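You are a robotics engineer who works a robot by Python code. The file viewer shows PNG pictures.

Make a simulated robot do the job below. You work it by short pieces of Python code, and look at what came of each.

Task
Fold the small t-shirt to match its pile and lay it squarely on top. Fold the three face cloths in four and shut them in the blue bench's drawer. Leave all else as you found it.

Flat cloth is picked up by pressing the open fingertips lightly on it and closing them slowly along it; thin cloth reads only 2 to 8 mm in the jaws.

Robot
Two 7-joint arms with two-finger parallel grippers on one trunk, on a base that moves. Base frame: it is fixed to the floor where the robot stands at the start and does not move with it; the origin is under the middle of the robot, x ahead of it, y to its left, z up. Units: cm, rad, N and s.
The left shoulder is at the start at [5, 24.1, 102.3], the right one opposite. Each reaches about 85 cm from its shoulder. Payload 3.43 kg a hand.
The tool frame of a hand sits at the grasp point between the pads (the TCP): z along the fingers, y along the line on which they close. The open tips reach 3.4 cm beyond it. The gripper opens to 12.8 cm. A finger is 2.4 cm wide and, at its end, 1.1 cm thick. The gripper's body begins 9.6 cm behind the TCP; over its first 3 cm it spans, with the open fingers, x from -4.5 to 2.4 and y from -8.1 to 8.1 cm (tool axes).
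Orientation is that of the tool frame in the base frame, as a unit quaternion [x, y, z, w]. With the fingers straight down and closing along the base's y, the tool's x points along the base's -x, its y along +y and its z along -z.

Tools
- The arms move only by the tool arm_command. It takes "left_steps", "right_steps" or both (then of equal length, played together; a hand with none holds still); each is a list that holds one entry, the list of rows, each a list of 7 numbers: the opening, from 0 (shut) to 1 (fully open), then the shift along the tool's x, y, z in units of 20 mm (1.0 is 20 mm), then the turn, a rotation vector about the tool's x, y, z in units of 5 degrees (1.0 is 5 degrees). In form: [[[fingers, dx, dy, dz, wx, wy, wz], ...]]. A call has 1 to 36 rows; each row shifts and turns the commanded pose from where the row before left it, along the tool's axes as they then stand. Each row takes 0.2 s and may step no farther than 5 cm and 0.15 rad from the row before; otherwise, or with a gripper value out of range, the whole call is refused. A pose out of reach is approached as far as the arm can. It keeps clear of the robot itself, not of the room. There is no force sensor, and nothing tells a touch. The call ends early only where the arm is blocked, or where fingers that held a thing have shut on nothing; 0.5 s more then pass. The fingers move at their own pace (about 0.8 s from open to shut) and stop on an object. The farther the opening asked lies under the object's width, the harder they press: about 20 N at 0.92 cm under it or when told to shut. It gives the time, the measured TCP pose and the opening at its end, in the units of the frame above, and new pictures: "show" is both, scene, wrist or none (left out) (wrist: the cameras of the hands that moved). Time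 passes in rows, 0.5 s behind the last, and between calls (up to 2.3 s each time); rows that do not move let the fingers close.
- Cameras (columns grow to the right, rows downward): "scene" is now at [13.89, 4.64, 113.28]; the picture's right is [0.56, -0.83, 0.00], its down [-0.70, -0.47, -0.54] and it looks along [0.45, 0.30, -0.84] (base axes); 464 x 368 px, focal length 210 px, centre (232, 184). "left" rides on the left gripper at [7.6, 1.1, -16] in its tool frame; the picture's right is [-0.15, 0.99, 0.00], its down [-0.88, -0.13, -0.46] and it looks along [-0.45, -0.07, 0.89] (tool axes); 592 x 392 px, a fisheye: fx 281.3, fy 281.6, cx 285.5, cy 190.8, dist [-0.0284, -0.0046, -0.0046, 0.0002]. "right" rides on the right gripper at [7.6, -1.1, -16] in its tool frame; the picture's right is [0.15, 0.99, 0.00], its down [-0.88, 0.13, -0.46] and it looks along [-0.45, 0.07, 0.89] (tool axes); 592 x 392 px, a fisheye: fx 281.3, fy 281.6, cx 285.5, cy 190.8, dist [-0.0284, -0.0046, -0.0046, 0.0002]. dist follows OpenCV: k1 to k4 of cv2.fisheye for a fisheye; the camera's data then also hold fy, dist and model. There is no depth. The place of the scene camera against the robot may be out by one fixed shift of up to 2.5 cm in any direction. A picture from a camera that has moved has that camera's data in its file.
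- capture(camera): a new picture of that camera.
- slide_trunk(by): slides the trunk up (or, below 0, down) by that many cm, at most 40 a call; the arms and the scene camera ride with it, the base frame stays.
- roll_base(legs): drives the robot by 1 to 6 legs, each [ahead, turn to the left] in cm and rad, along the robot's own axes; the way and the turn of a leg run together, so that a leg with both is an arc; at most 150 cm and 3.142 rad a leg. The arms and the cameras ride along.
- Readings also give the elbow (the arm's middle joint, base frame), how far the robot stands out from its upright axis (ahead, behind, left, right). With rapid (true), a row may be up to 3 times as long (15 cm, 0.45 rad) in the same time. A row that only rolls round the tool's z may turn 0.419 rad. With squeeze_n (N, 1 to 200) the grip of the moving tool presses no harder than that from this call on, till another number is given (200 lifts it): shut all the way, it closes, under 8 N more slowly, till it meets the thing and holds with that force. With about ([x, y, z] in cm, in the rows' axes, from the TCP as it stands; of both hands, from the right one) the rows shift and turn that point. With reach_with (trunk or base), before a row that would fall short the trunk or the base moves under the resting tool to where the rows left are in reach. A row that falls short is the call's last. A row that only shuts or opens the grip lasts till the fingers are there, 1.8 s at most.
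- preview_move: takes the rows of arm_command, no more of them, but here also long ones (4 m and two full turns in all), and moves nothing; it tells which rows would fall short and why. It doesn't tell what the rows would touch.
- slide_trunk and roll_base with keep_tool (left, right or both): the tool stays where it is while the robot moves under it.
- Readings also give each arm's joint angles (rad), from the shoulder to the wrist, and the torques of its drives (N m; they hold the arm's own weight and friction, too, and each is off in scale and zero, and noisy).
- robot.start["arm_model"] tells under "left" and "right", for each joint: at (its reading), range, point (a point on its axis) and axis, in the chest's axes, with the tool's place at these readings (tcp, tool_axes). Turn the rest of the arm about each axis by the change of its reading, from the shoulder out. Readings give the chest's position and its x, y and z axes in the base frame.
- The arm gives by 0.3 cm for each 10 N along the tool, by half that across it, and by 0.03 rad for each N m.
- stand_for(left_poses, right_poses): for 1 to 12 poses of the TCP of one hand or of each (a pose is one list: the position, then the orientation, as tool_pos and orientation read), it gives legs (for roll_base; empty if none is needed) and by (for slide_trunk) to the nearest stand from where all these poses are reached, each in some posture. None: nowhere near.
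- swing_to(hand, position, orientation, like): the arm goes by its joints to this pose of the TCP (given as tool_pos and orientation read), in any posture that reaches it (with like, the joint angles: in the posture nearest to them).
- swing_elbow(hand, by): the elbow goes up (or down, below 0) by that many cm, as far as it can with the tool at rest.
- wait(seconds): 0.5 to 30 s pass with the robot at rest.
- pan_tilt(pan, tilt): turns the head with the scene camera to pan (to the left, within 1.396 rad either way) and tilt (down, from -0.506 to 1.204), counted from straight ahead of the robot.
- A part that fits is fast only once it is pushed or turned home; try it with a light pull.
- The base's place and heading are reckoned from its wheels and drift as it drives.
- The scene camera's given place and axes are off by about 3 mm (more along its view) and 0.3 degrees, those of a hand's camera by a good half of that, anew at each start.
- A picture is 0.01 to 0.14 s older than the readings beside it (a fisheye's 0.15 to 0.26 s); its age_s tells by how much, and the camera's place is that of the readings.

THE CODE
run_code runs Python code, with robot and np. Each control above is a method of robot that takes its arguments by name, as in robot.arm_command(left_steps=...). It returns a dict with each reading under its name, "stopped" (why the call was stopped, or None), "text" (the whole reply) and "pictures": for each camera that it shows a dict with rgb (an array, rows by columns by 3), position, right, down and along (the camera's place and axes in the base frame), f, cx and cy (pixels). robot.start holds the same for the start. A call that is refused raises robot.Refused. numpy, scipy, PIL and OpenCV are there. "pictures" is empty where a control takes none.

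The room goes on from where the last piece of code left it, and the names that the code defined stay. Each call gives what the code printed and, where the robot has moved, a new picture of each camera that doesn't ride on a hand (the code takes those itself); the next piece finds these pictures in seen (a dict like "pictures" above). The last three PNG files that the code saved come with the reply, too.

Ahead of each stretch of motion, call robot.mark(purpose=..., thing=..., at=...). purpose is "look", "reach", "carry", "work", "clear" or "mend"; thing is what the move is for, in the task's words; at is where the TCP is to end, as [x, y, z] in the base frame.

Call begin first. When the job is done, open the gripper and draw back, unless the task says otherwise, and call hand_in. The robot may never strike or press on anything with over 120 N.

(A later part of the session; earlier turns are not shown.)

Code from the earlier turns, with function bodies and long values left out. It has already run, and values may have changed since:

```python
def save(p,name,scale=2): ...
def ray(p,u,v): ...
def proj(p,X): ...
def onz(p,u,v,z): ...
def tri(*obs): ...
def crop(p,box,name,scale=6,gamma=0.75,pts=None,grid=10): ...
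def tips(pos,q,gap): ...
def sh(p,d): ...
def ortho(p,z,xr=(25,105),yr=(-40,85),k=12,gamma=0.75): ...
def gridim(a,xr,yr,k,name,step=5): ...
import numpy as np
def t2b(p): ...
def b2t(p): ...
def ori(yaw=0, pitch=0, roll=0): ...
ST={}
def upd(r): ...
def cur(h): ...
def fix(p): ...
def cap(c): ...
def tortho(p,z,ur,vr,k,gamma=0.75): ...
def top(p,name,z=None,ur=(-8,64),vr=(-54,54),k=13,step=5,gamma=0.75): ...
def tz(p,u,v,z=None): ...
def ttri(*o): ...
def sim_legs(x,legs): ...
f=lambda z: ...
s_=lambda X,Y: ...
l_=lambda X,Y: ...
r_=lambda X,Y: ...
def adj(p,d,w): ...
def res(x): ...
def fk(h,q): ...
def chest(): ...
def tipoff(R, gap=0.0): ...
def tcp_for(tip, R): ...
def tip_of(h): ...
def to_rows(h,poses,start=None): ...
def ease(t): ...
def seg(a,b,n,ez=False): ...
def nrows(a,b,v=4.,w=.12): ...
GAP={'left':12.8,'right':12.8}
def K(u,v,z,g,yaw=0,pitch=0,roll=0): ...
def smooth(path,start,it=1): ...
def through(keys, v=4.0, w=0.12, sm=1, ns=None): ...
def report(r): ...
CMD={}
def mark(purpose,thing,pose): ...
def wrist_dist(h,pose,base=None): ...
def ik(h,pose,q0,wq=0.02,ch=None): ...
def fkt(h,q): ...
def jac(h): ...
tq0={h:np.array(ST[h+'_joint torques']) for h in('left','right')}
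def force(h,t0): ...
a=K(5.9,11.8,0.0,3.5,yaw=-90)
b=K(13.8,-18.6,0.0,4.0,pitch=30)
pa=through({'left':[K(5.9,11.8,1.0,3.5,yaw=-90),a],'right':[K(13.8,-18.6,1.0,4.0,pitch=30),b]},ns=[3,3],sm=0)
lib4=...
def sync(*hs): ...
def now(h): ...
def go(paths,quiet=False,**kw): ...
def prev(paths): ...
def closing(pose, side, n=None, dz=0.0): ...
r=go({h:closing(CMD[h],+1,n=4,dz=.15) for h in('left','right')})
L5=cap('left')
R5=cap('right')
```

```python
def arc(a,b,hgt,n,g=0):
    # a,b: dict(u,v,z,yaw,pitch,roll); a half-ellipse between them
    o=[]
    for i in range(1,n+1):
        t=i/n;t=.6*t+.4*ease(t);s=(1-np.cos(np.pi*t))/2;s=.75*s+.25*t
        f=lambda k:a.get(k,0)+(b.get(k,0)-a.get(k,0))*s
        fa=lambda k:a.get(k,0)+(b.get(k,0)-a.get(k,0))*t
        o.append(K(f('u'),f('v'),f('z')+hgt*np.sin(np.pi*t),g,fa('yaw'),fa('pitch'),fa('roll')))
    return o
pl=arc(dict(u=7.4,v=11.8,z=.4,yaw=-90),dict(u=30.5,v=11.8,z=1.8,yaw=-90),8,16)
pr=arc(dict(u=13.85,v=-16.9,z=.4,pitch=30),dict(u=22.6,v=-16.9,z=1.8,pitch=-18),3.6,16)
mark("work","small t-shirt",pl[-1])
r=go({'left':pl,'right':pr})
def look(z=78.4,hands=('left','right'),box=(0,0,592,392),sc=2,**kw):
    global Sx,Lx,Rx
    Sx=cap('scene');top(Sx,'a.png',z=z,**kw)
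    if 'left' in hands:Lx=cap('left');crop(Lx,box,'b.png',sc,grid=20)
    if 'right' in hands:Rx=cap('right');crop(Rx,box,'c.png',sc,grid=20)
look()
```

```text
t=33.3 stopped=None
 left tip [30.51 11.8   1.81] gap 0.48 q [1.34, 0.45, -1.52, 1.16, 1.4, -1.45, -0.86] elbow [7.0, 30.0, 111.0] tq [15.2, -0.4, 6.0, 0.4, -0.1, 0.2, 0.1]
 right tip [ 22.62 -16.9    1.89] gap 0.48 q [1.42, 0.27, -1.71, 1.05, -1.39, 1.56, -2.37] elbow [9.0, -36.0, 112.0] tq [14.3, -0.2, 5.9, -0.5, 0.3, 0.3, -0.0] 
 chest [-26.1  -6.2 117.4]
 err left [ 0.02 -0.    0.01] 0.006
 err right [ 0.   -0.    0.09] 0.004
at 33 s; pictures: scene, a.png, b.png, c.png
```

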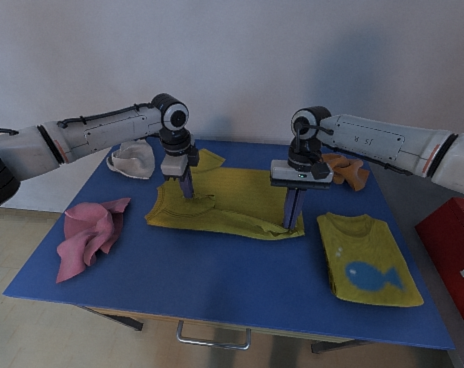

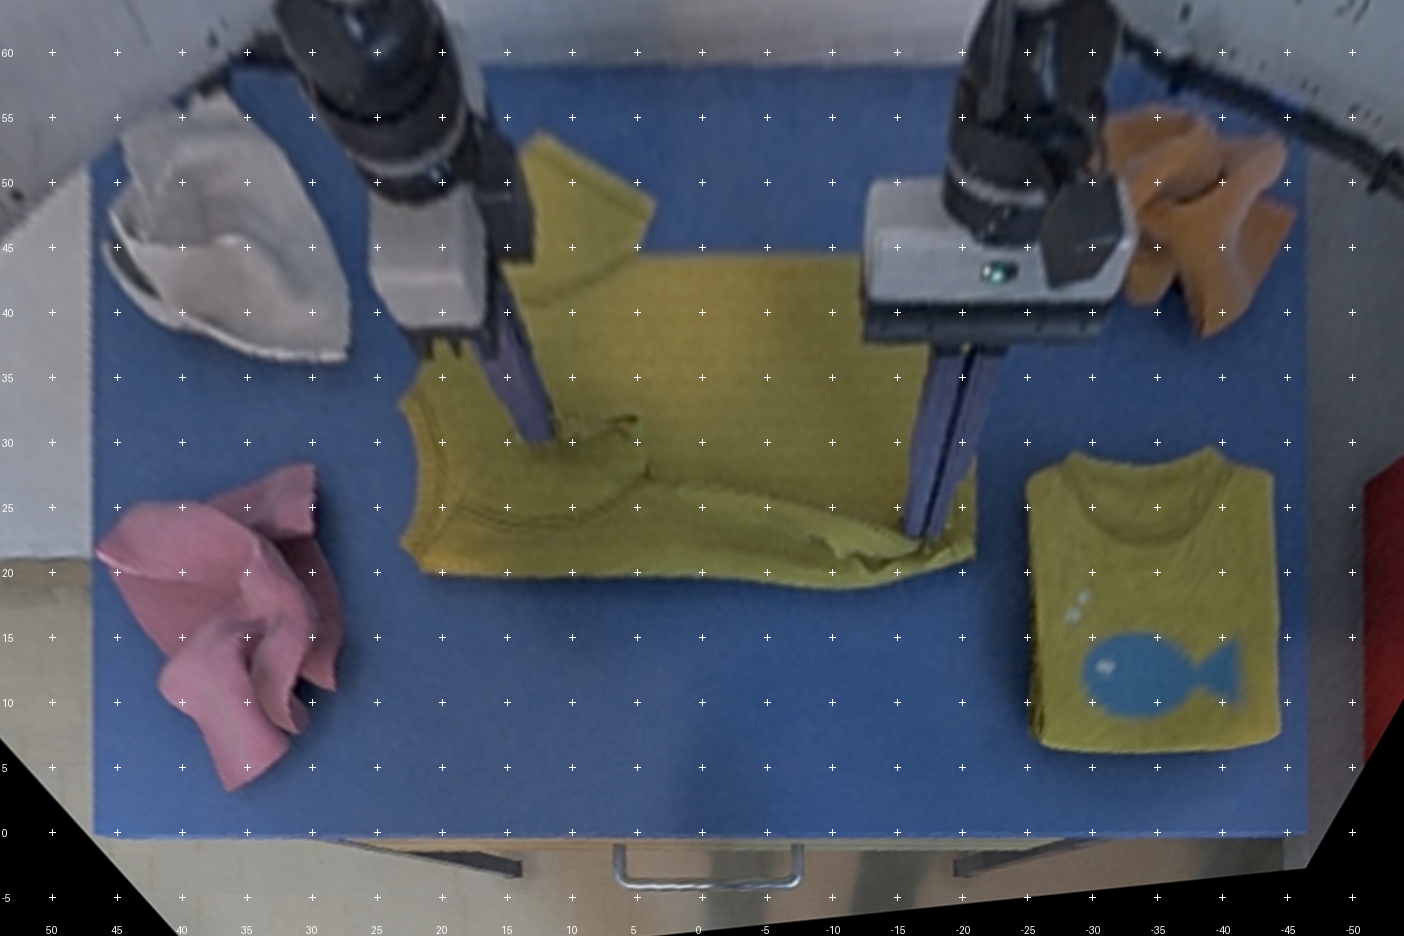

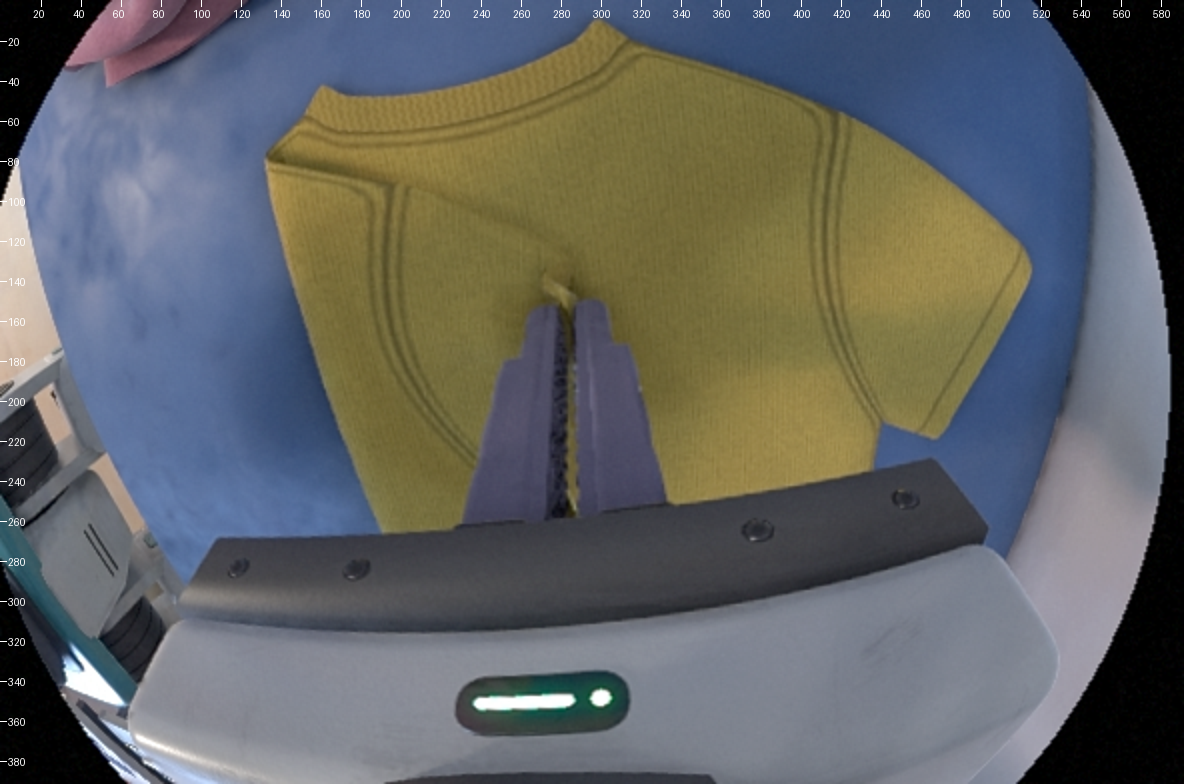

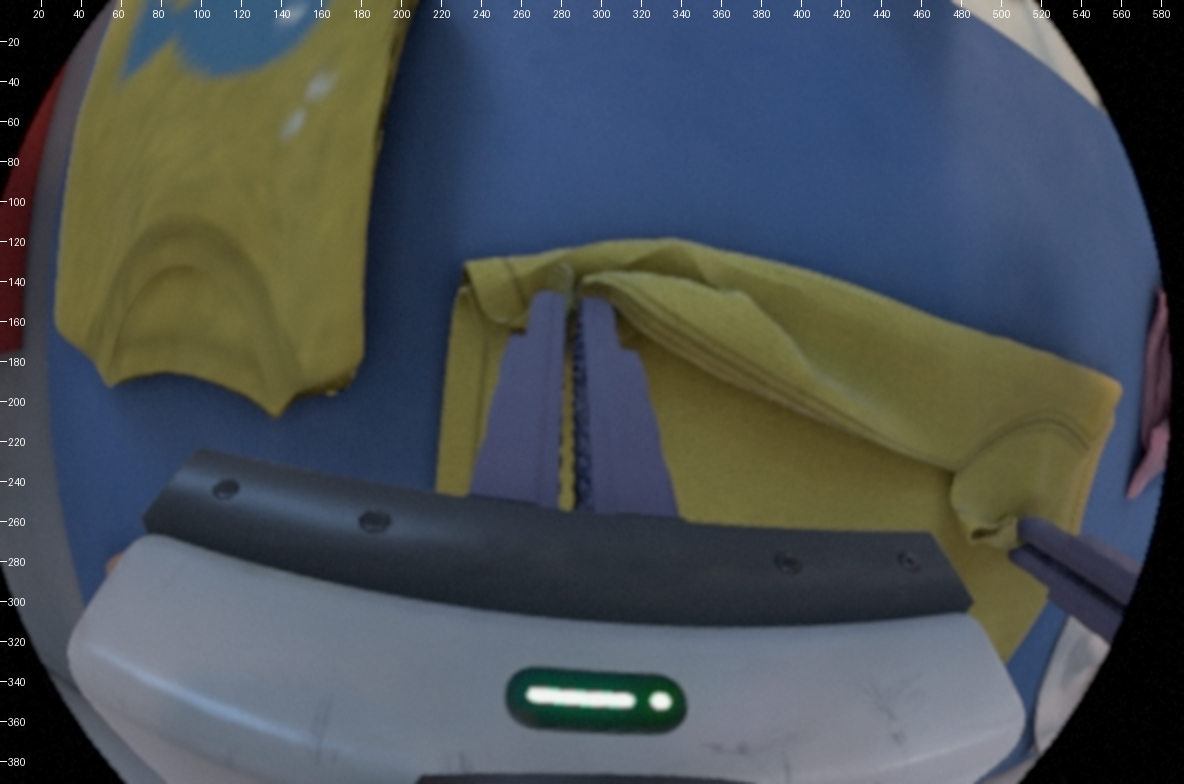

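```python
mark("clear","small t-shirt",K(31.5,11.8,1.3,3,yaw=-90))
pa=through({'left':[K(30.6,11.8,1.3,0,yaw=-90),K(32.0,11.8,1.3,3.0,yaw=-90)],'right':[K(22.9,-17.1,1.5,0,pitch=-18),K(23.0,-18.5,1.5,3.6,pitch=-18)]},ns=[2,4],sm=0)
for h in pa:
    for i,g in zip(range(2,6),[1.4,2.0,2.6,3.2]):pa[h][i]=(pa[h][i][0],pa[h][i][1],g if h=='left' else g*1.15)
r=go(pa)
look(box=(150,60,450,290),sc=4)
```

```text
t=34.9 stopped=None
 left tip [31.97 11.72  1.29] gap 3.23 q [1.33, 0.4, -1.51, 1.05, 1.4, -1.44, -0.92] elbow [7.0, 28.0, 110.0] tq [16.3, -0.1, 5.7, 0.6, -0.1, 0.2, 0.1]
 right tip [ 23.02 -18.45   1.54] gap 3.64 q [1.42, 0.3, -1.71, 1.04, -1.39, 1.56, -2.4] elbow [9.0, -37.0, 112.0] tq [14.9, 0.6, 5.7, 0.2, 0.2, 0.3, -0.1] 
 chest [-26.   -6.2 117.4]
 err left [-0.   -0.07 -0.01] 0.007
 err right [0.   0.04 0.04] 0.005
at 37 s; pictures: scene, a.png, b.png, c.png
```

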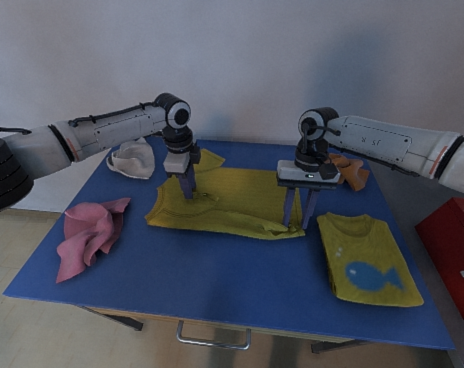

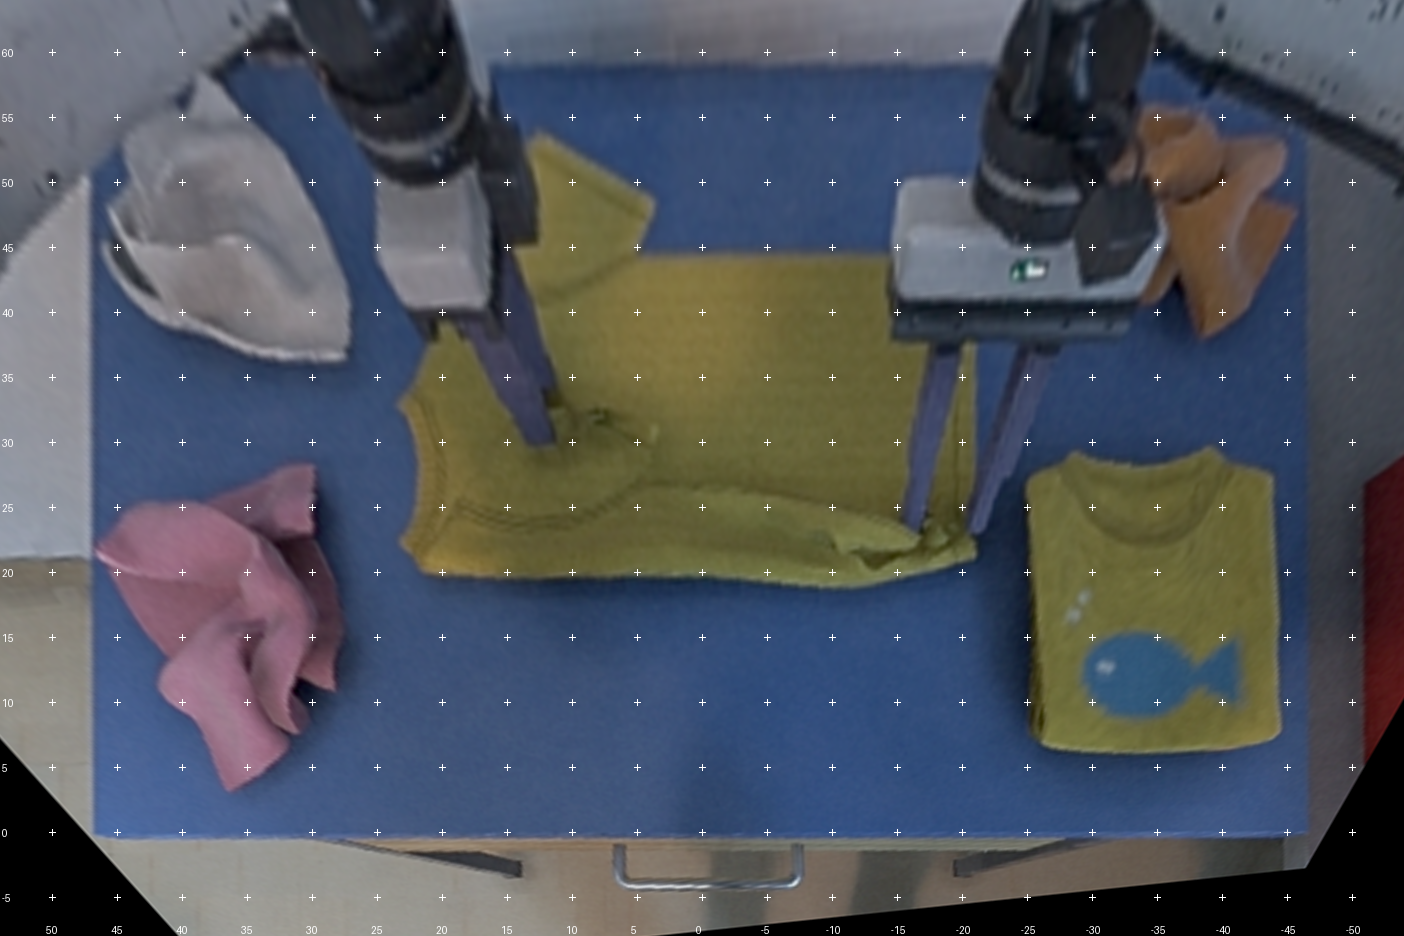

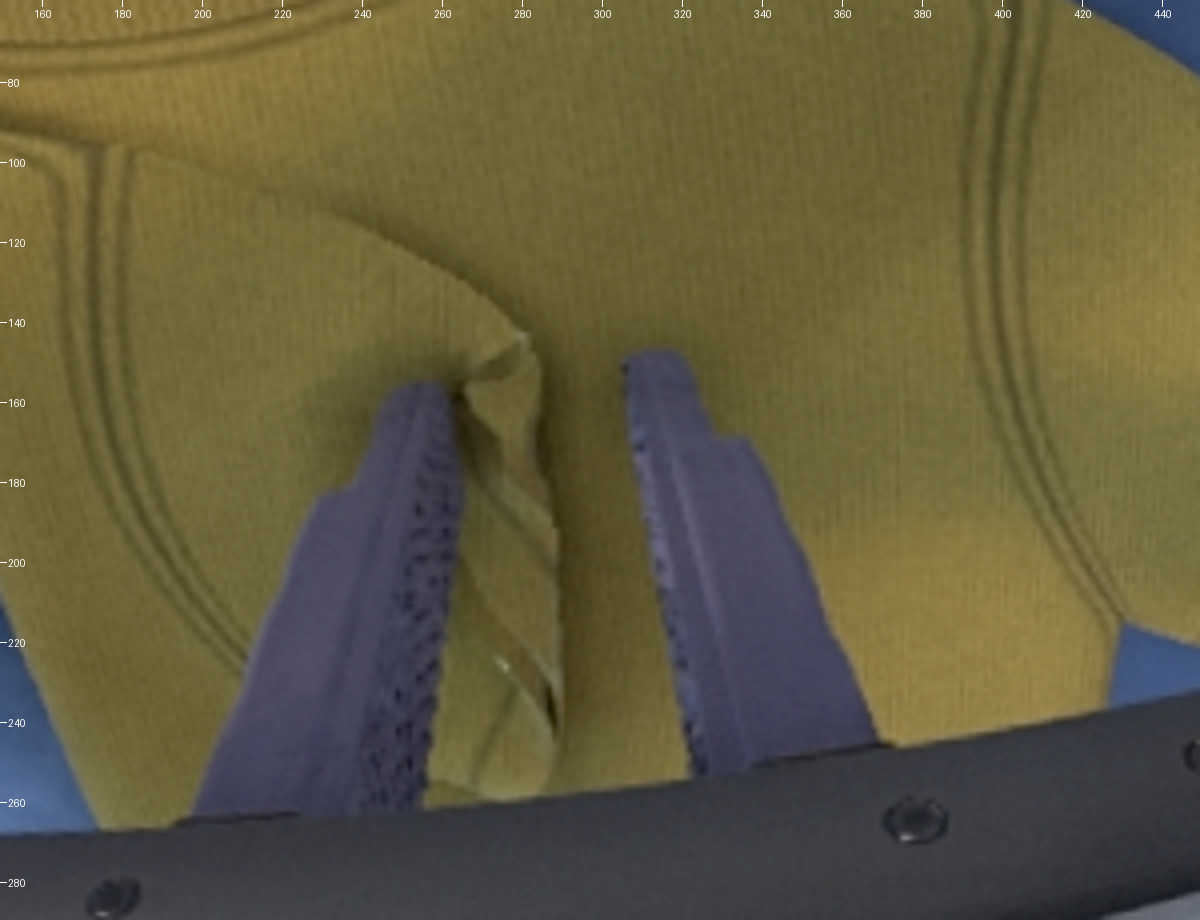

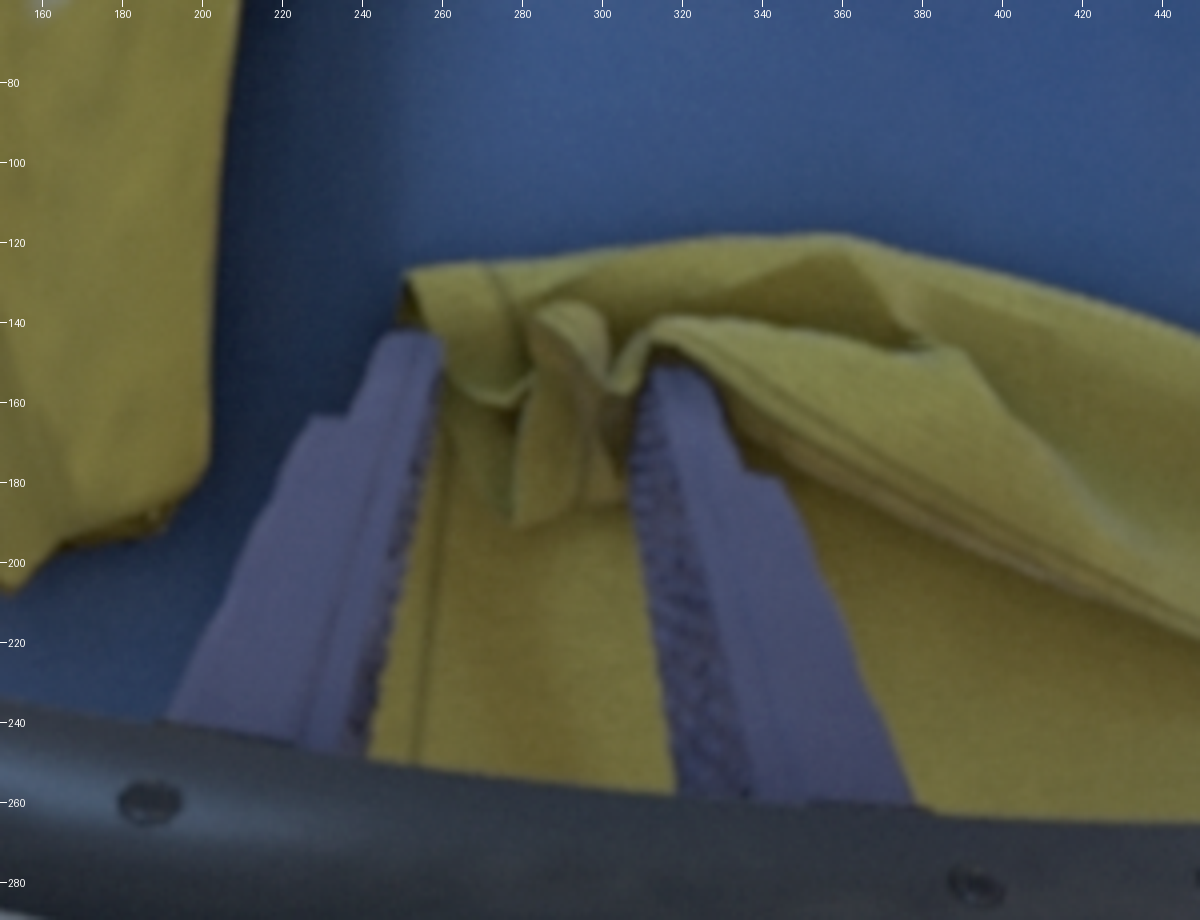

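```python
e=K(38.5,11.8,5,3.2,yaw=-80,pitch=0,roll=0)
mark("clear","small t-shirt",e)
pa=through({'left':[K(33.0,11.8,1.15,3.2,yaw=-90),K(38.2,11.8,1.15,3.2,yaw=-90),K(38.2,12.5,5,3.2,yaw=-90)],
 'right':[K(24,-18.5,1.4,3.7,pitch=-15),K(28.5,-18.8,1.4,3.7,pitch=-3),K(30,-18.5,5.5,3.7,pitch=2)]},ns=[2,6,3],sm=1)
r=prev(pa)
if 'every row' in r['text']:
    r=go(pa);look()
```

```text
every row is in reach
t=40.1 stopped=None
 left tip [38.24 12.4   4.99] gap 3.21 q [1.41, 0.14, -1.44, 0.48, 1.41, -1.48, -1.24] elbow [10.0, 20.0, 113.0] tq [18.0, -1.0, 3.4, 0.2, -0.0, 0.0, -0.0]
 right tip [ 30.02 -18.56   5.59] gap 3.64 q [1.52, 0.38, -1.72, 1.25, -1.6, 1.37, -2.26] elbow [9.0, -40.0, 116.0] tq [15.2, -0.2, 6.4, -0.3, 0.0, 0.1, -0.1] 
 chest [-26.1  -6.2 117.4]
 err left [ 0.07 -0.09 -0.01] 0.007
 err right [ 0.01 -0.05  0.09] 0.006
at 40 s; pictures: scene, a.png, b.png, c.png
```

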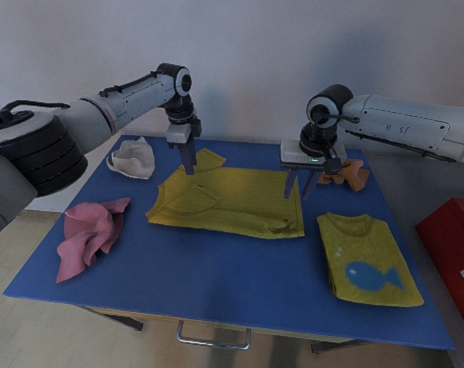

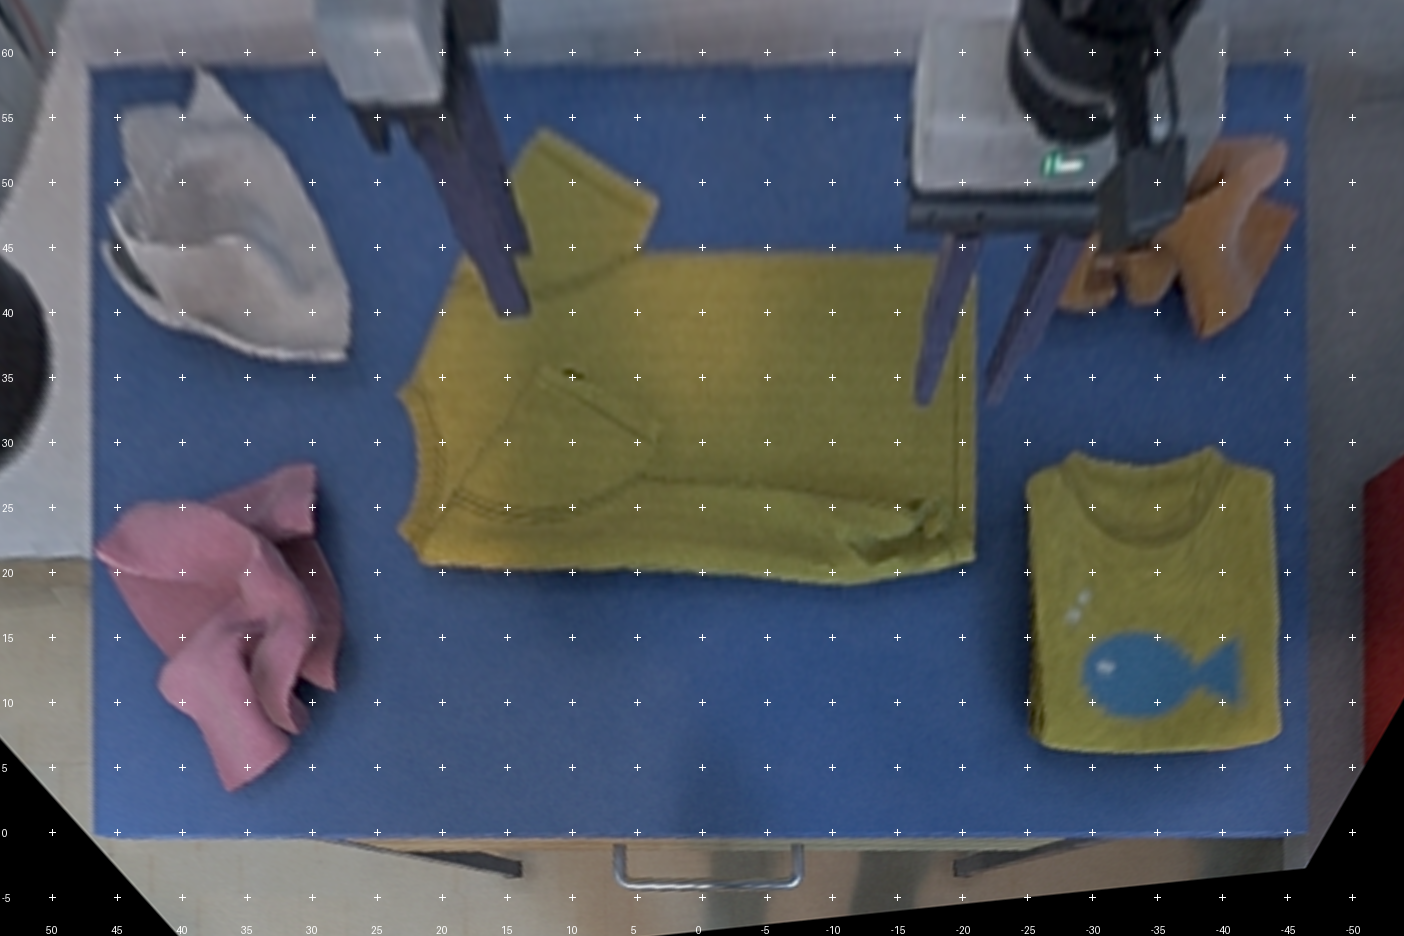

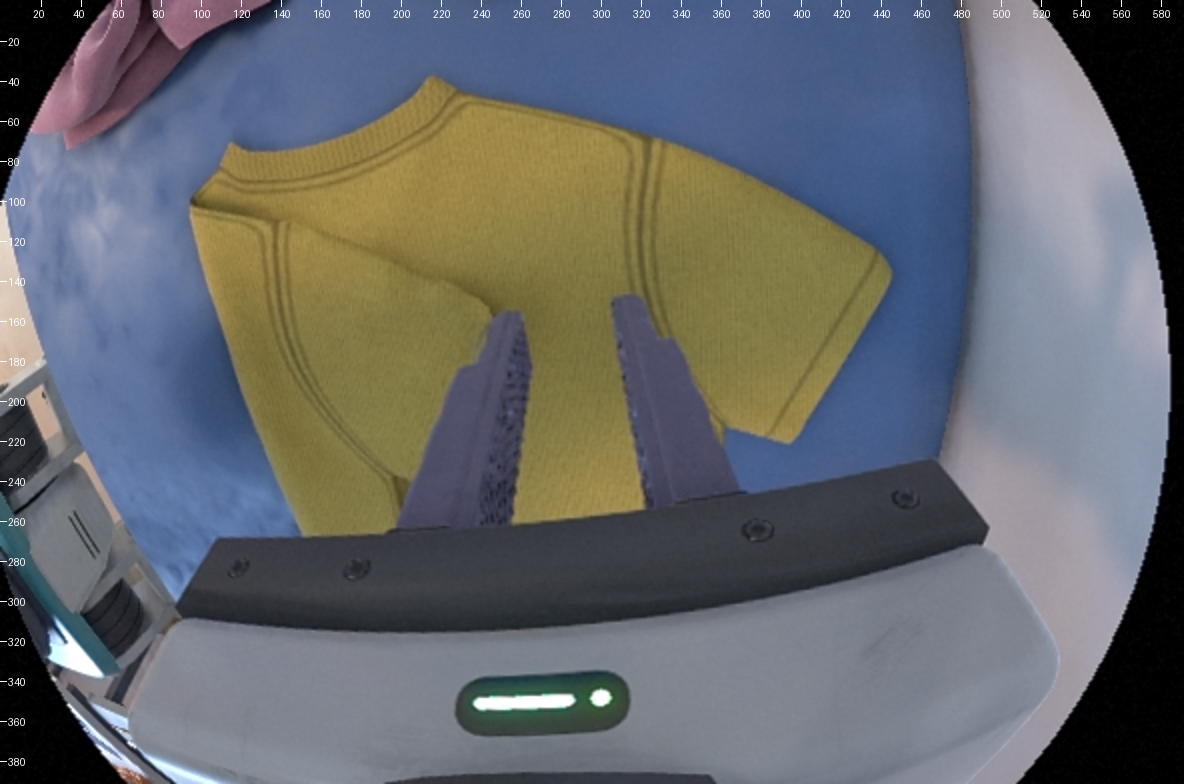

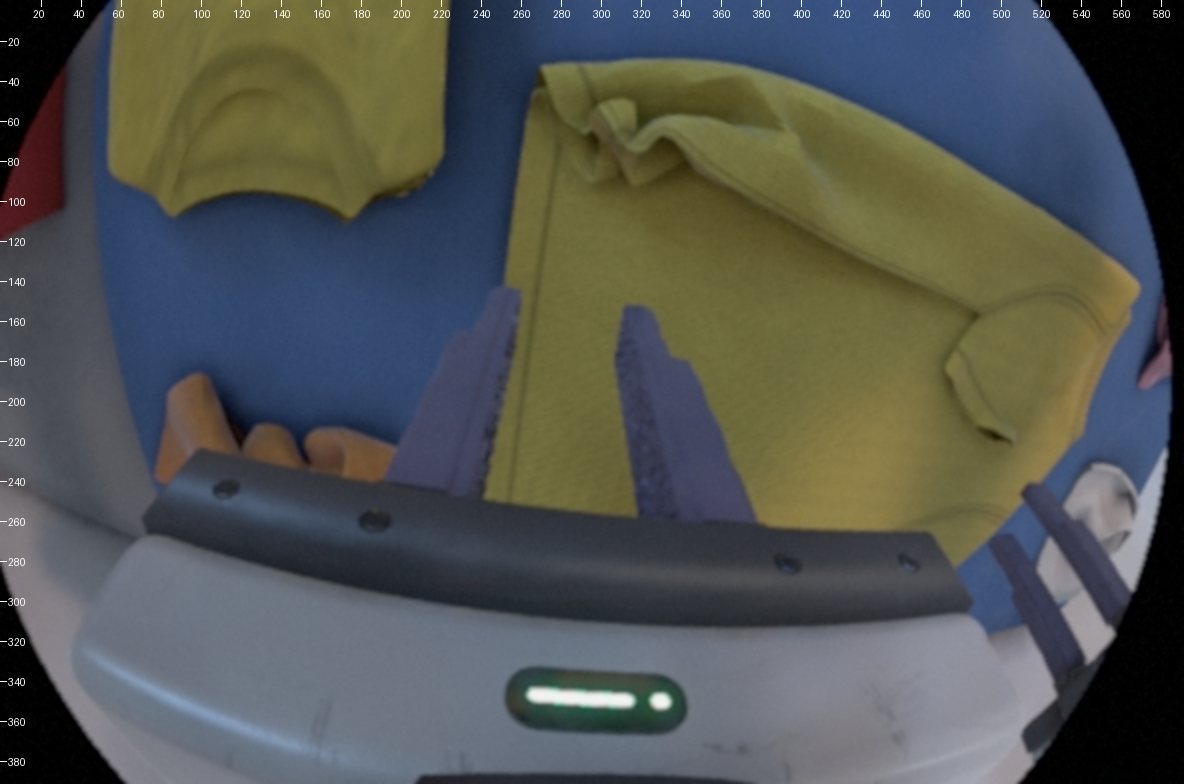

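```python
crop(Rx,(250,15,430,135),'c.png',8,gamma=.6)
crop(Sx,(240,195,320,250),'b.png',14,gamma=.6)
top(Rx,'a.png',z=78.8,ur=(16,32),vr=(-25,-3),k=50,step=1,gamma=.6)
```

```text
at 40 s; pictures: c.png, b.png, a.png
```

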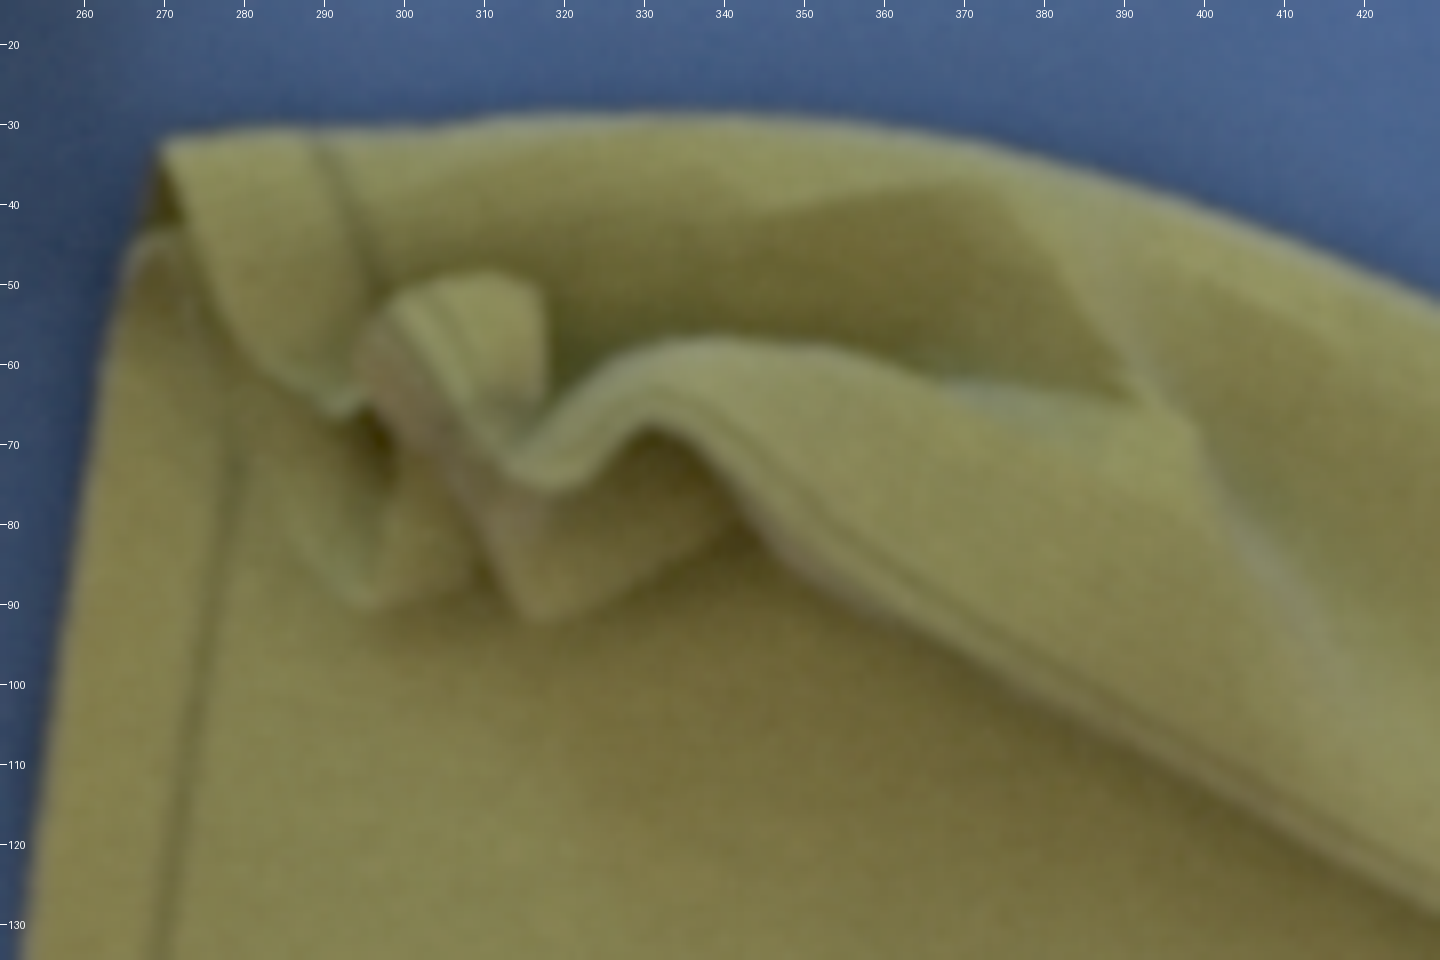

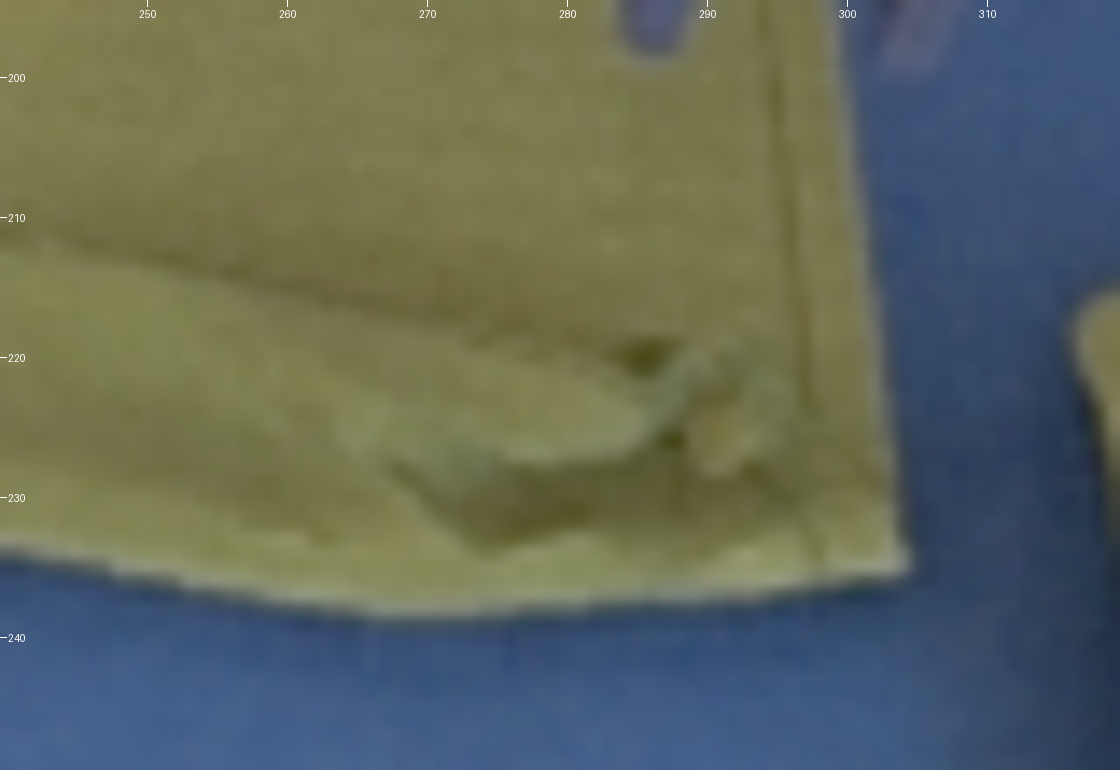

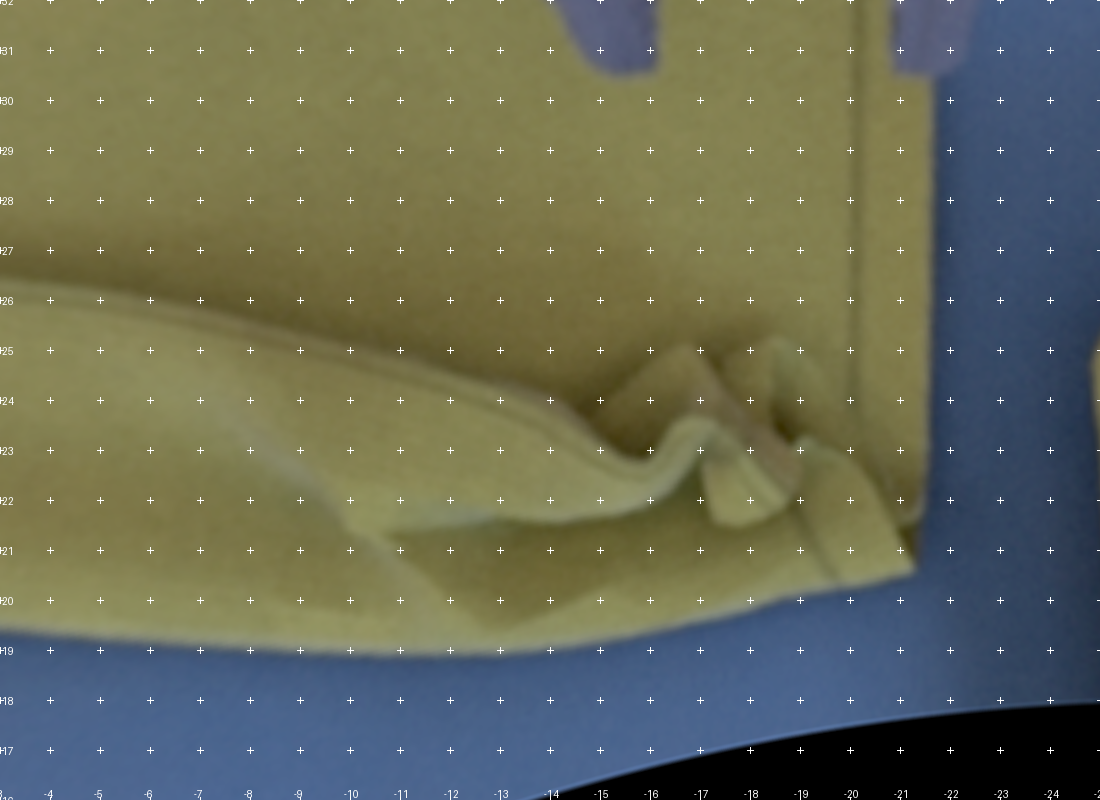

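```python
sync()
ks=[K(21,-15.5,4.6,1.3,yaw=-25,pitch=-12),K(19.6,-15.4,2.0,1.3,yaw=-25,pitch=-15),K(21.6,-16.6,1.3,1.3,yaw=-25,pitch=-15),K(28.6,-20.4,1.1,1.3,yaw=-25,pitch=-5),K(31,-20.4,4.5,1.3,yaw=-20,pitch=3)]
pa=through({'right':ks},ns=[0,3,2,7,3],sm=1)
mark("mend","small t-shirt",ks[-2])
r=prev(pa)
if 'every row' in r['text']:
    r=go(pa);look(hands=('right',))
```

```text
every row is in reach
t=44.5 stopped=None
 left tip [38.24 12.43  4.96] gap 3.21 q [1.41, 0.14, -1.44, 0.48, 1.41, -1.48, -1.24] elbow [9.0, 20.0, 113.0] tq [17.6, -0.8, 3.4, 0.6, 0.0, 0.1, 0.0]
 right tip [ 30.92 -20.39   4.54] gap 1.35 q [1.51, 0.4, -1.74, 1.22, -1.6, 1.35, -1.95] elbow [8.0, -40.0, 115.0] tq [15.0, 0.0, 6.6, -0.8, 0.1, 0.0, -0.0] 
 chest [-26.1  -6.1 117.4]
 err right [-0.08 -0.    0.04] 0.003
at 45 s; pictures: scene, a.png, c.png
```

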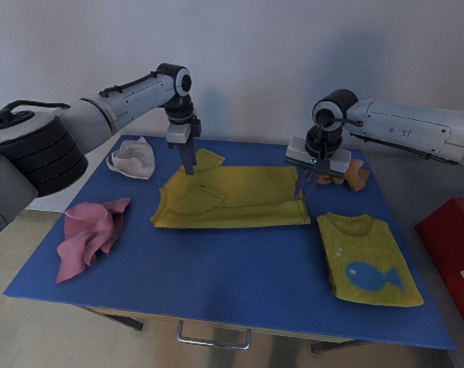

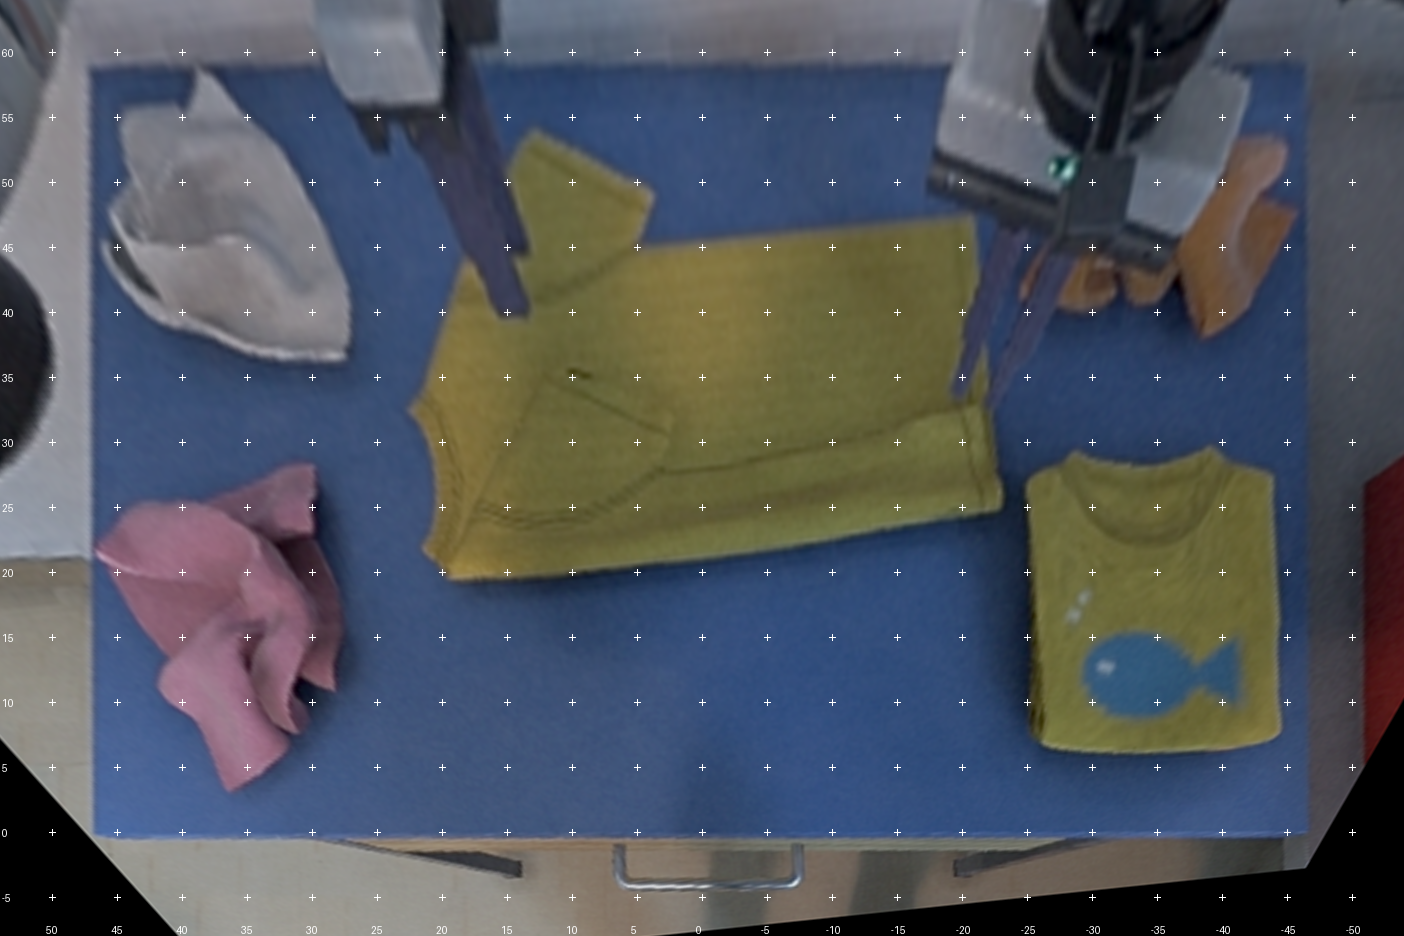

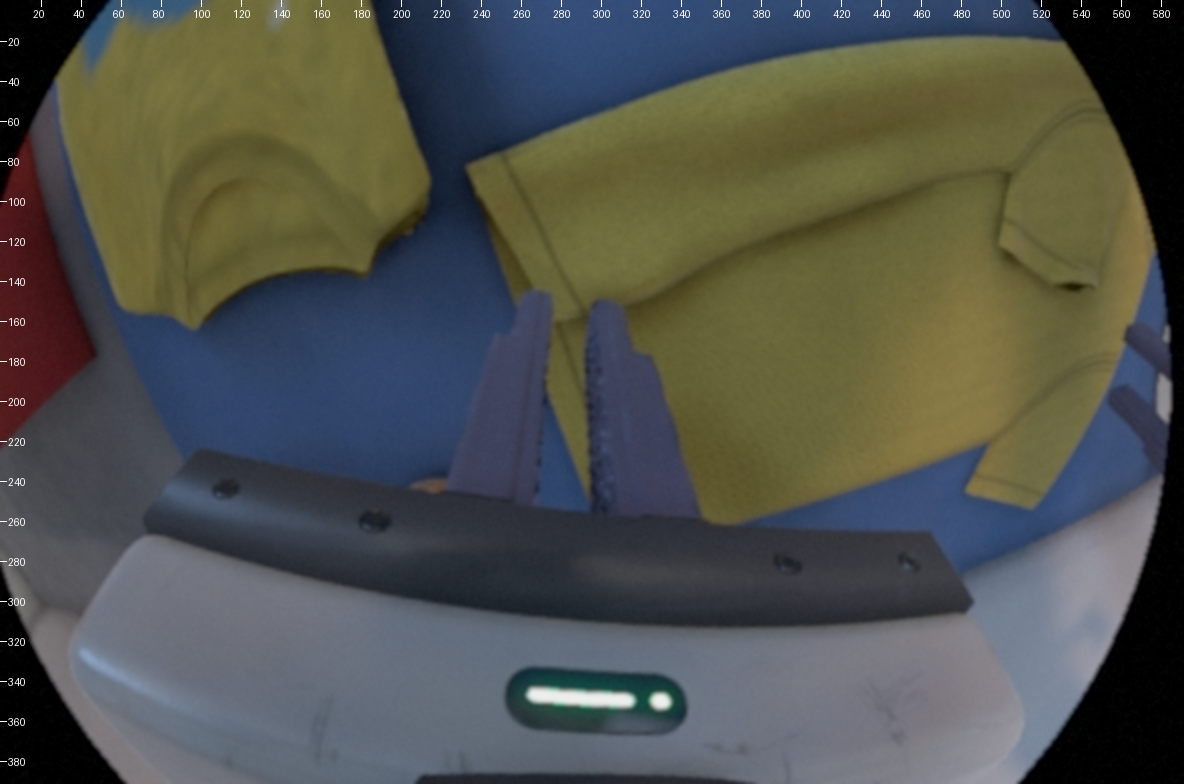

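```python
sync()
def rot2(a): a=np.radians(a);return np.array([[np.cos(a),-np.sin(a)],[np.sin(a),np.cos(a)]])
def rigid(pt,yaw,ref0,ref1,ang,n,z,g,pitch=0,roll=0):
    o=[]
    for i in range(1,n+1):
        t=i/n;t=.5*t+.5*ease(t)
        q=np.array(ref0)+(np.array(ref1)-ref0)*t+rot2(ang*t)@(np.array(pt)-ref0)
        o.append(K(q[0],q[1],z,g,yaw+ang*t,pitch,roll))
    return o
pL,pR=(29,18.7),(35.2,-19.0)
pa=through({'left':[K(30,18,2.8,3.2,yaw=-87),K(*pL,.25,3.2,yaw=-85)],'right':[K(34.8,-19.2,2.6,1.35,yaw=0,pitch=3),K(*pR,.25,1.35,yaw=5,pitch=3)]},ns=[0,4],sm=1)
dl=rigid(pL,-85,(24.6,-23),(5.0,-21),-6.8,14,.25,3.2);dr=rigid(pR,5,(24.6,-23),(5.0,-21),-6.8,14,.25,1.35,pitch=3)
r=prev({'left':pa['left']+dl,'right':pa['right']+dr})
if 'every row' in r['text']:
    mark("reach","small t-shirt",pa['left'][-1]);r=go(pa)
    mark("work","small t-shirt",dl[-1]);r=go({'left':dl,'right':dr});look()
```

```text
every row is in reach
t=46.4 stopped=None
 left tip [29.09 18.66  0.45] gap 3.23 q [1.31, 0.63, -1.53, 1.27, 1.39, -1.4, -0.84] elbow [4.0, 35.0, 111.0] tq [12.9, 0.8, 4.5, 0.5, 0.2, -0.2, 0.1]
 right tip [ 35.2  -18.99   0.42] gap 1.35 q [1.42, 0.21, -1.73, 0.84, -1.58, 1.29, -2.58] elbow [9.0, -35.0, 112.0] tq [14.3, 0.1, 4.3, -0.6, -0.0, -0.3, 0.0] 
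 chest [-26.1  -6.2 117.4]
 err left [ 0.07 -0.04  0.2 ] 0.008
 err right [0.   0.02 0.17] 0.004
t=49.7 stopped=None
 left tip [14.45 19.82  0.45] gap 3.23 q [1.25, 1.0, -1.58, 1.95, 1.29, -1.38, -0.62] elbow [-4.0, 43.0, 112.0] tq [8.5, 1.3, 4.9, 1.0, 0.4, -0.2, 0.1]
 right tip [ 16.16 -18.25   0.42] gap 1.35 q [1.48, 0.58, -1.85, 1.87, -1.81, 1.26, -1.77] elbow [6.0, -46.0, 114.0] tq [9.6, 0.4, 5.4, 0.7, 0.3, 0.1, -0.1] 
 chest [-26.1  -6.1 117.4]
 err left [ 0.13 -0.06  0.2 ] 0.01
 err right [0.14 0.04 0.18] 0.007
at 50 s; pictures: scene, a.png, b.png, c.png
```

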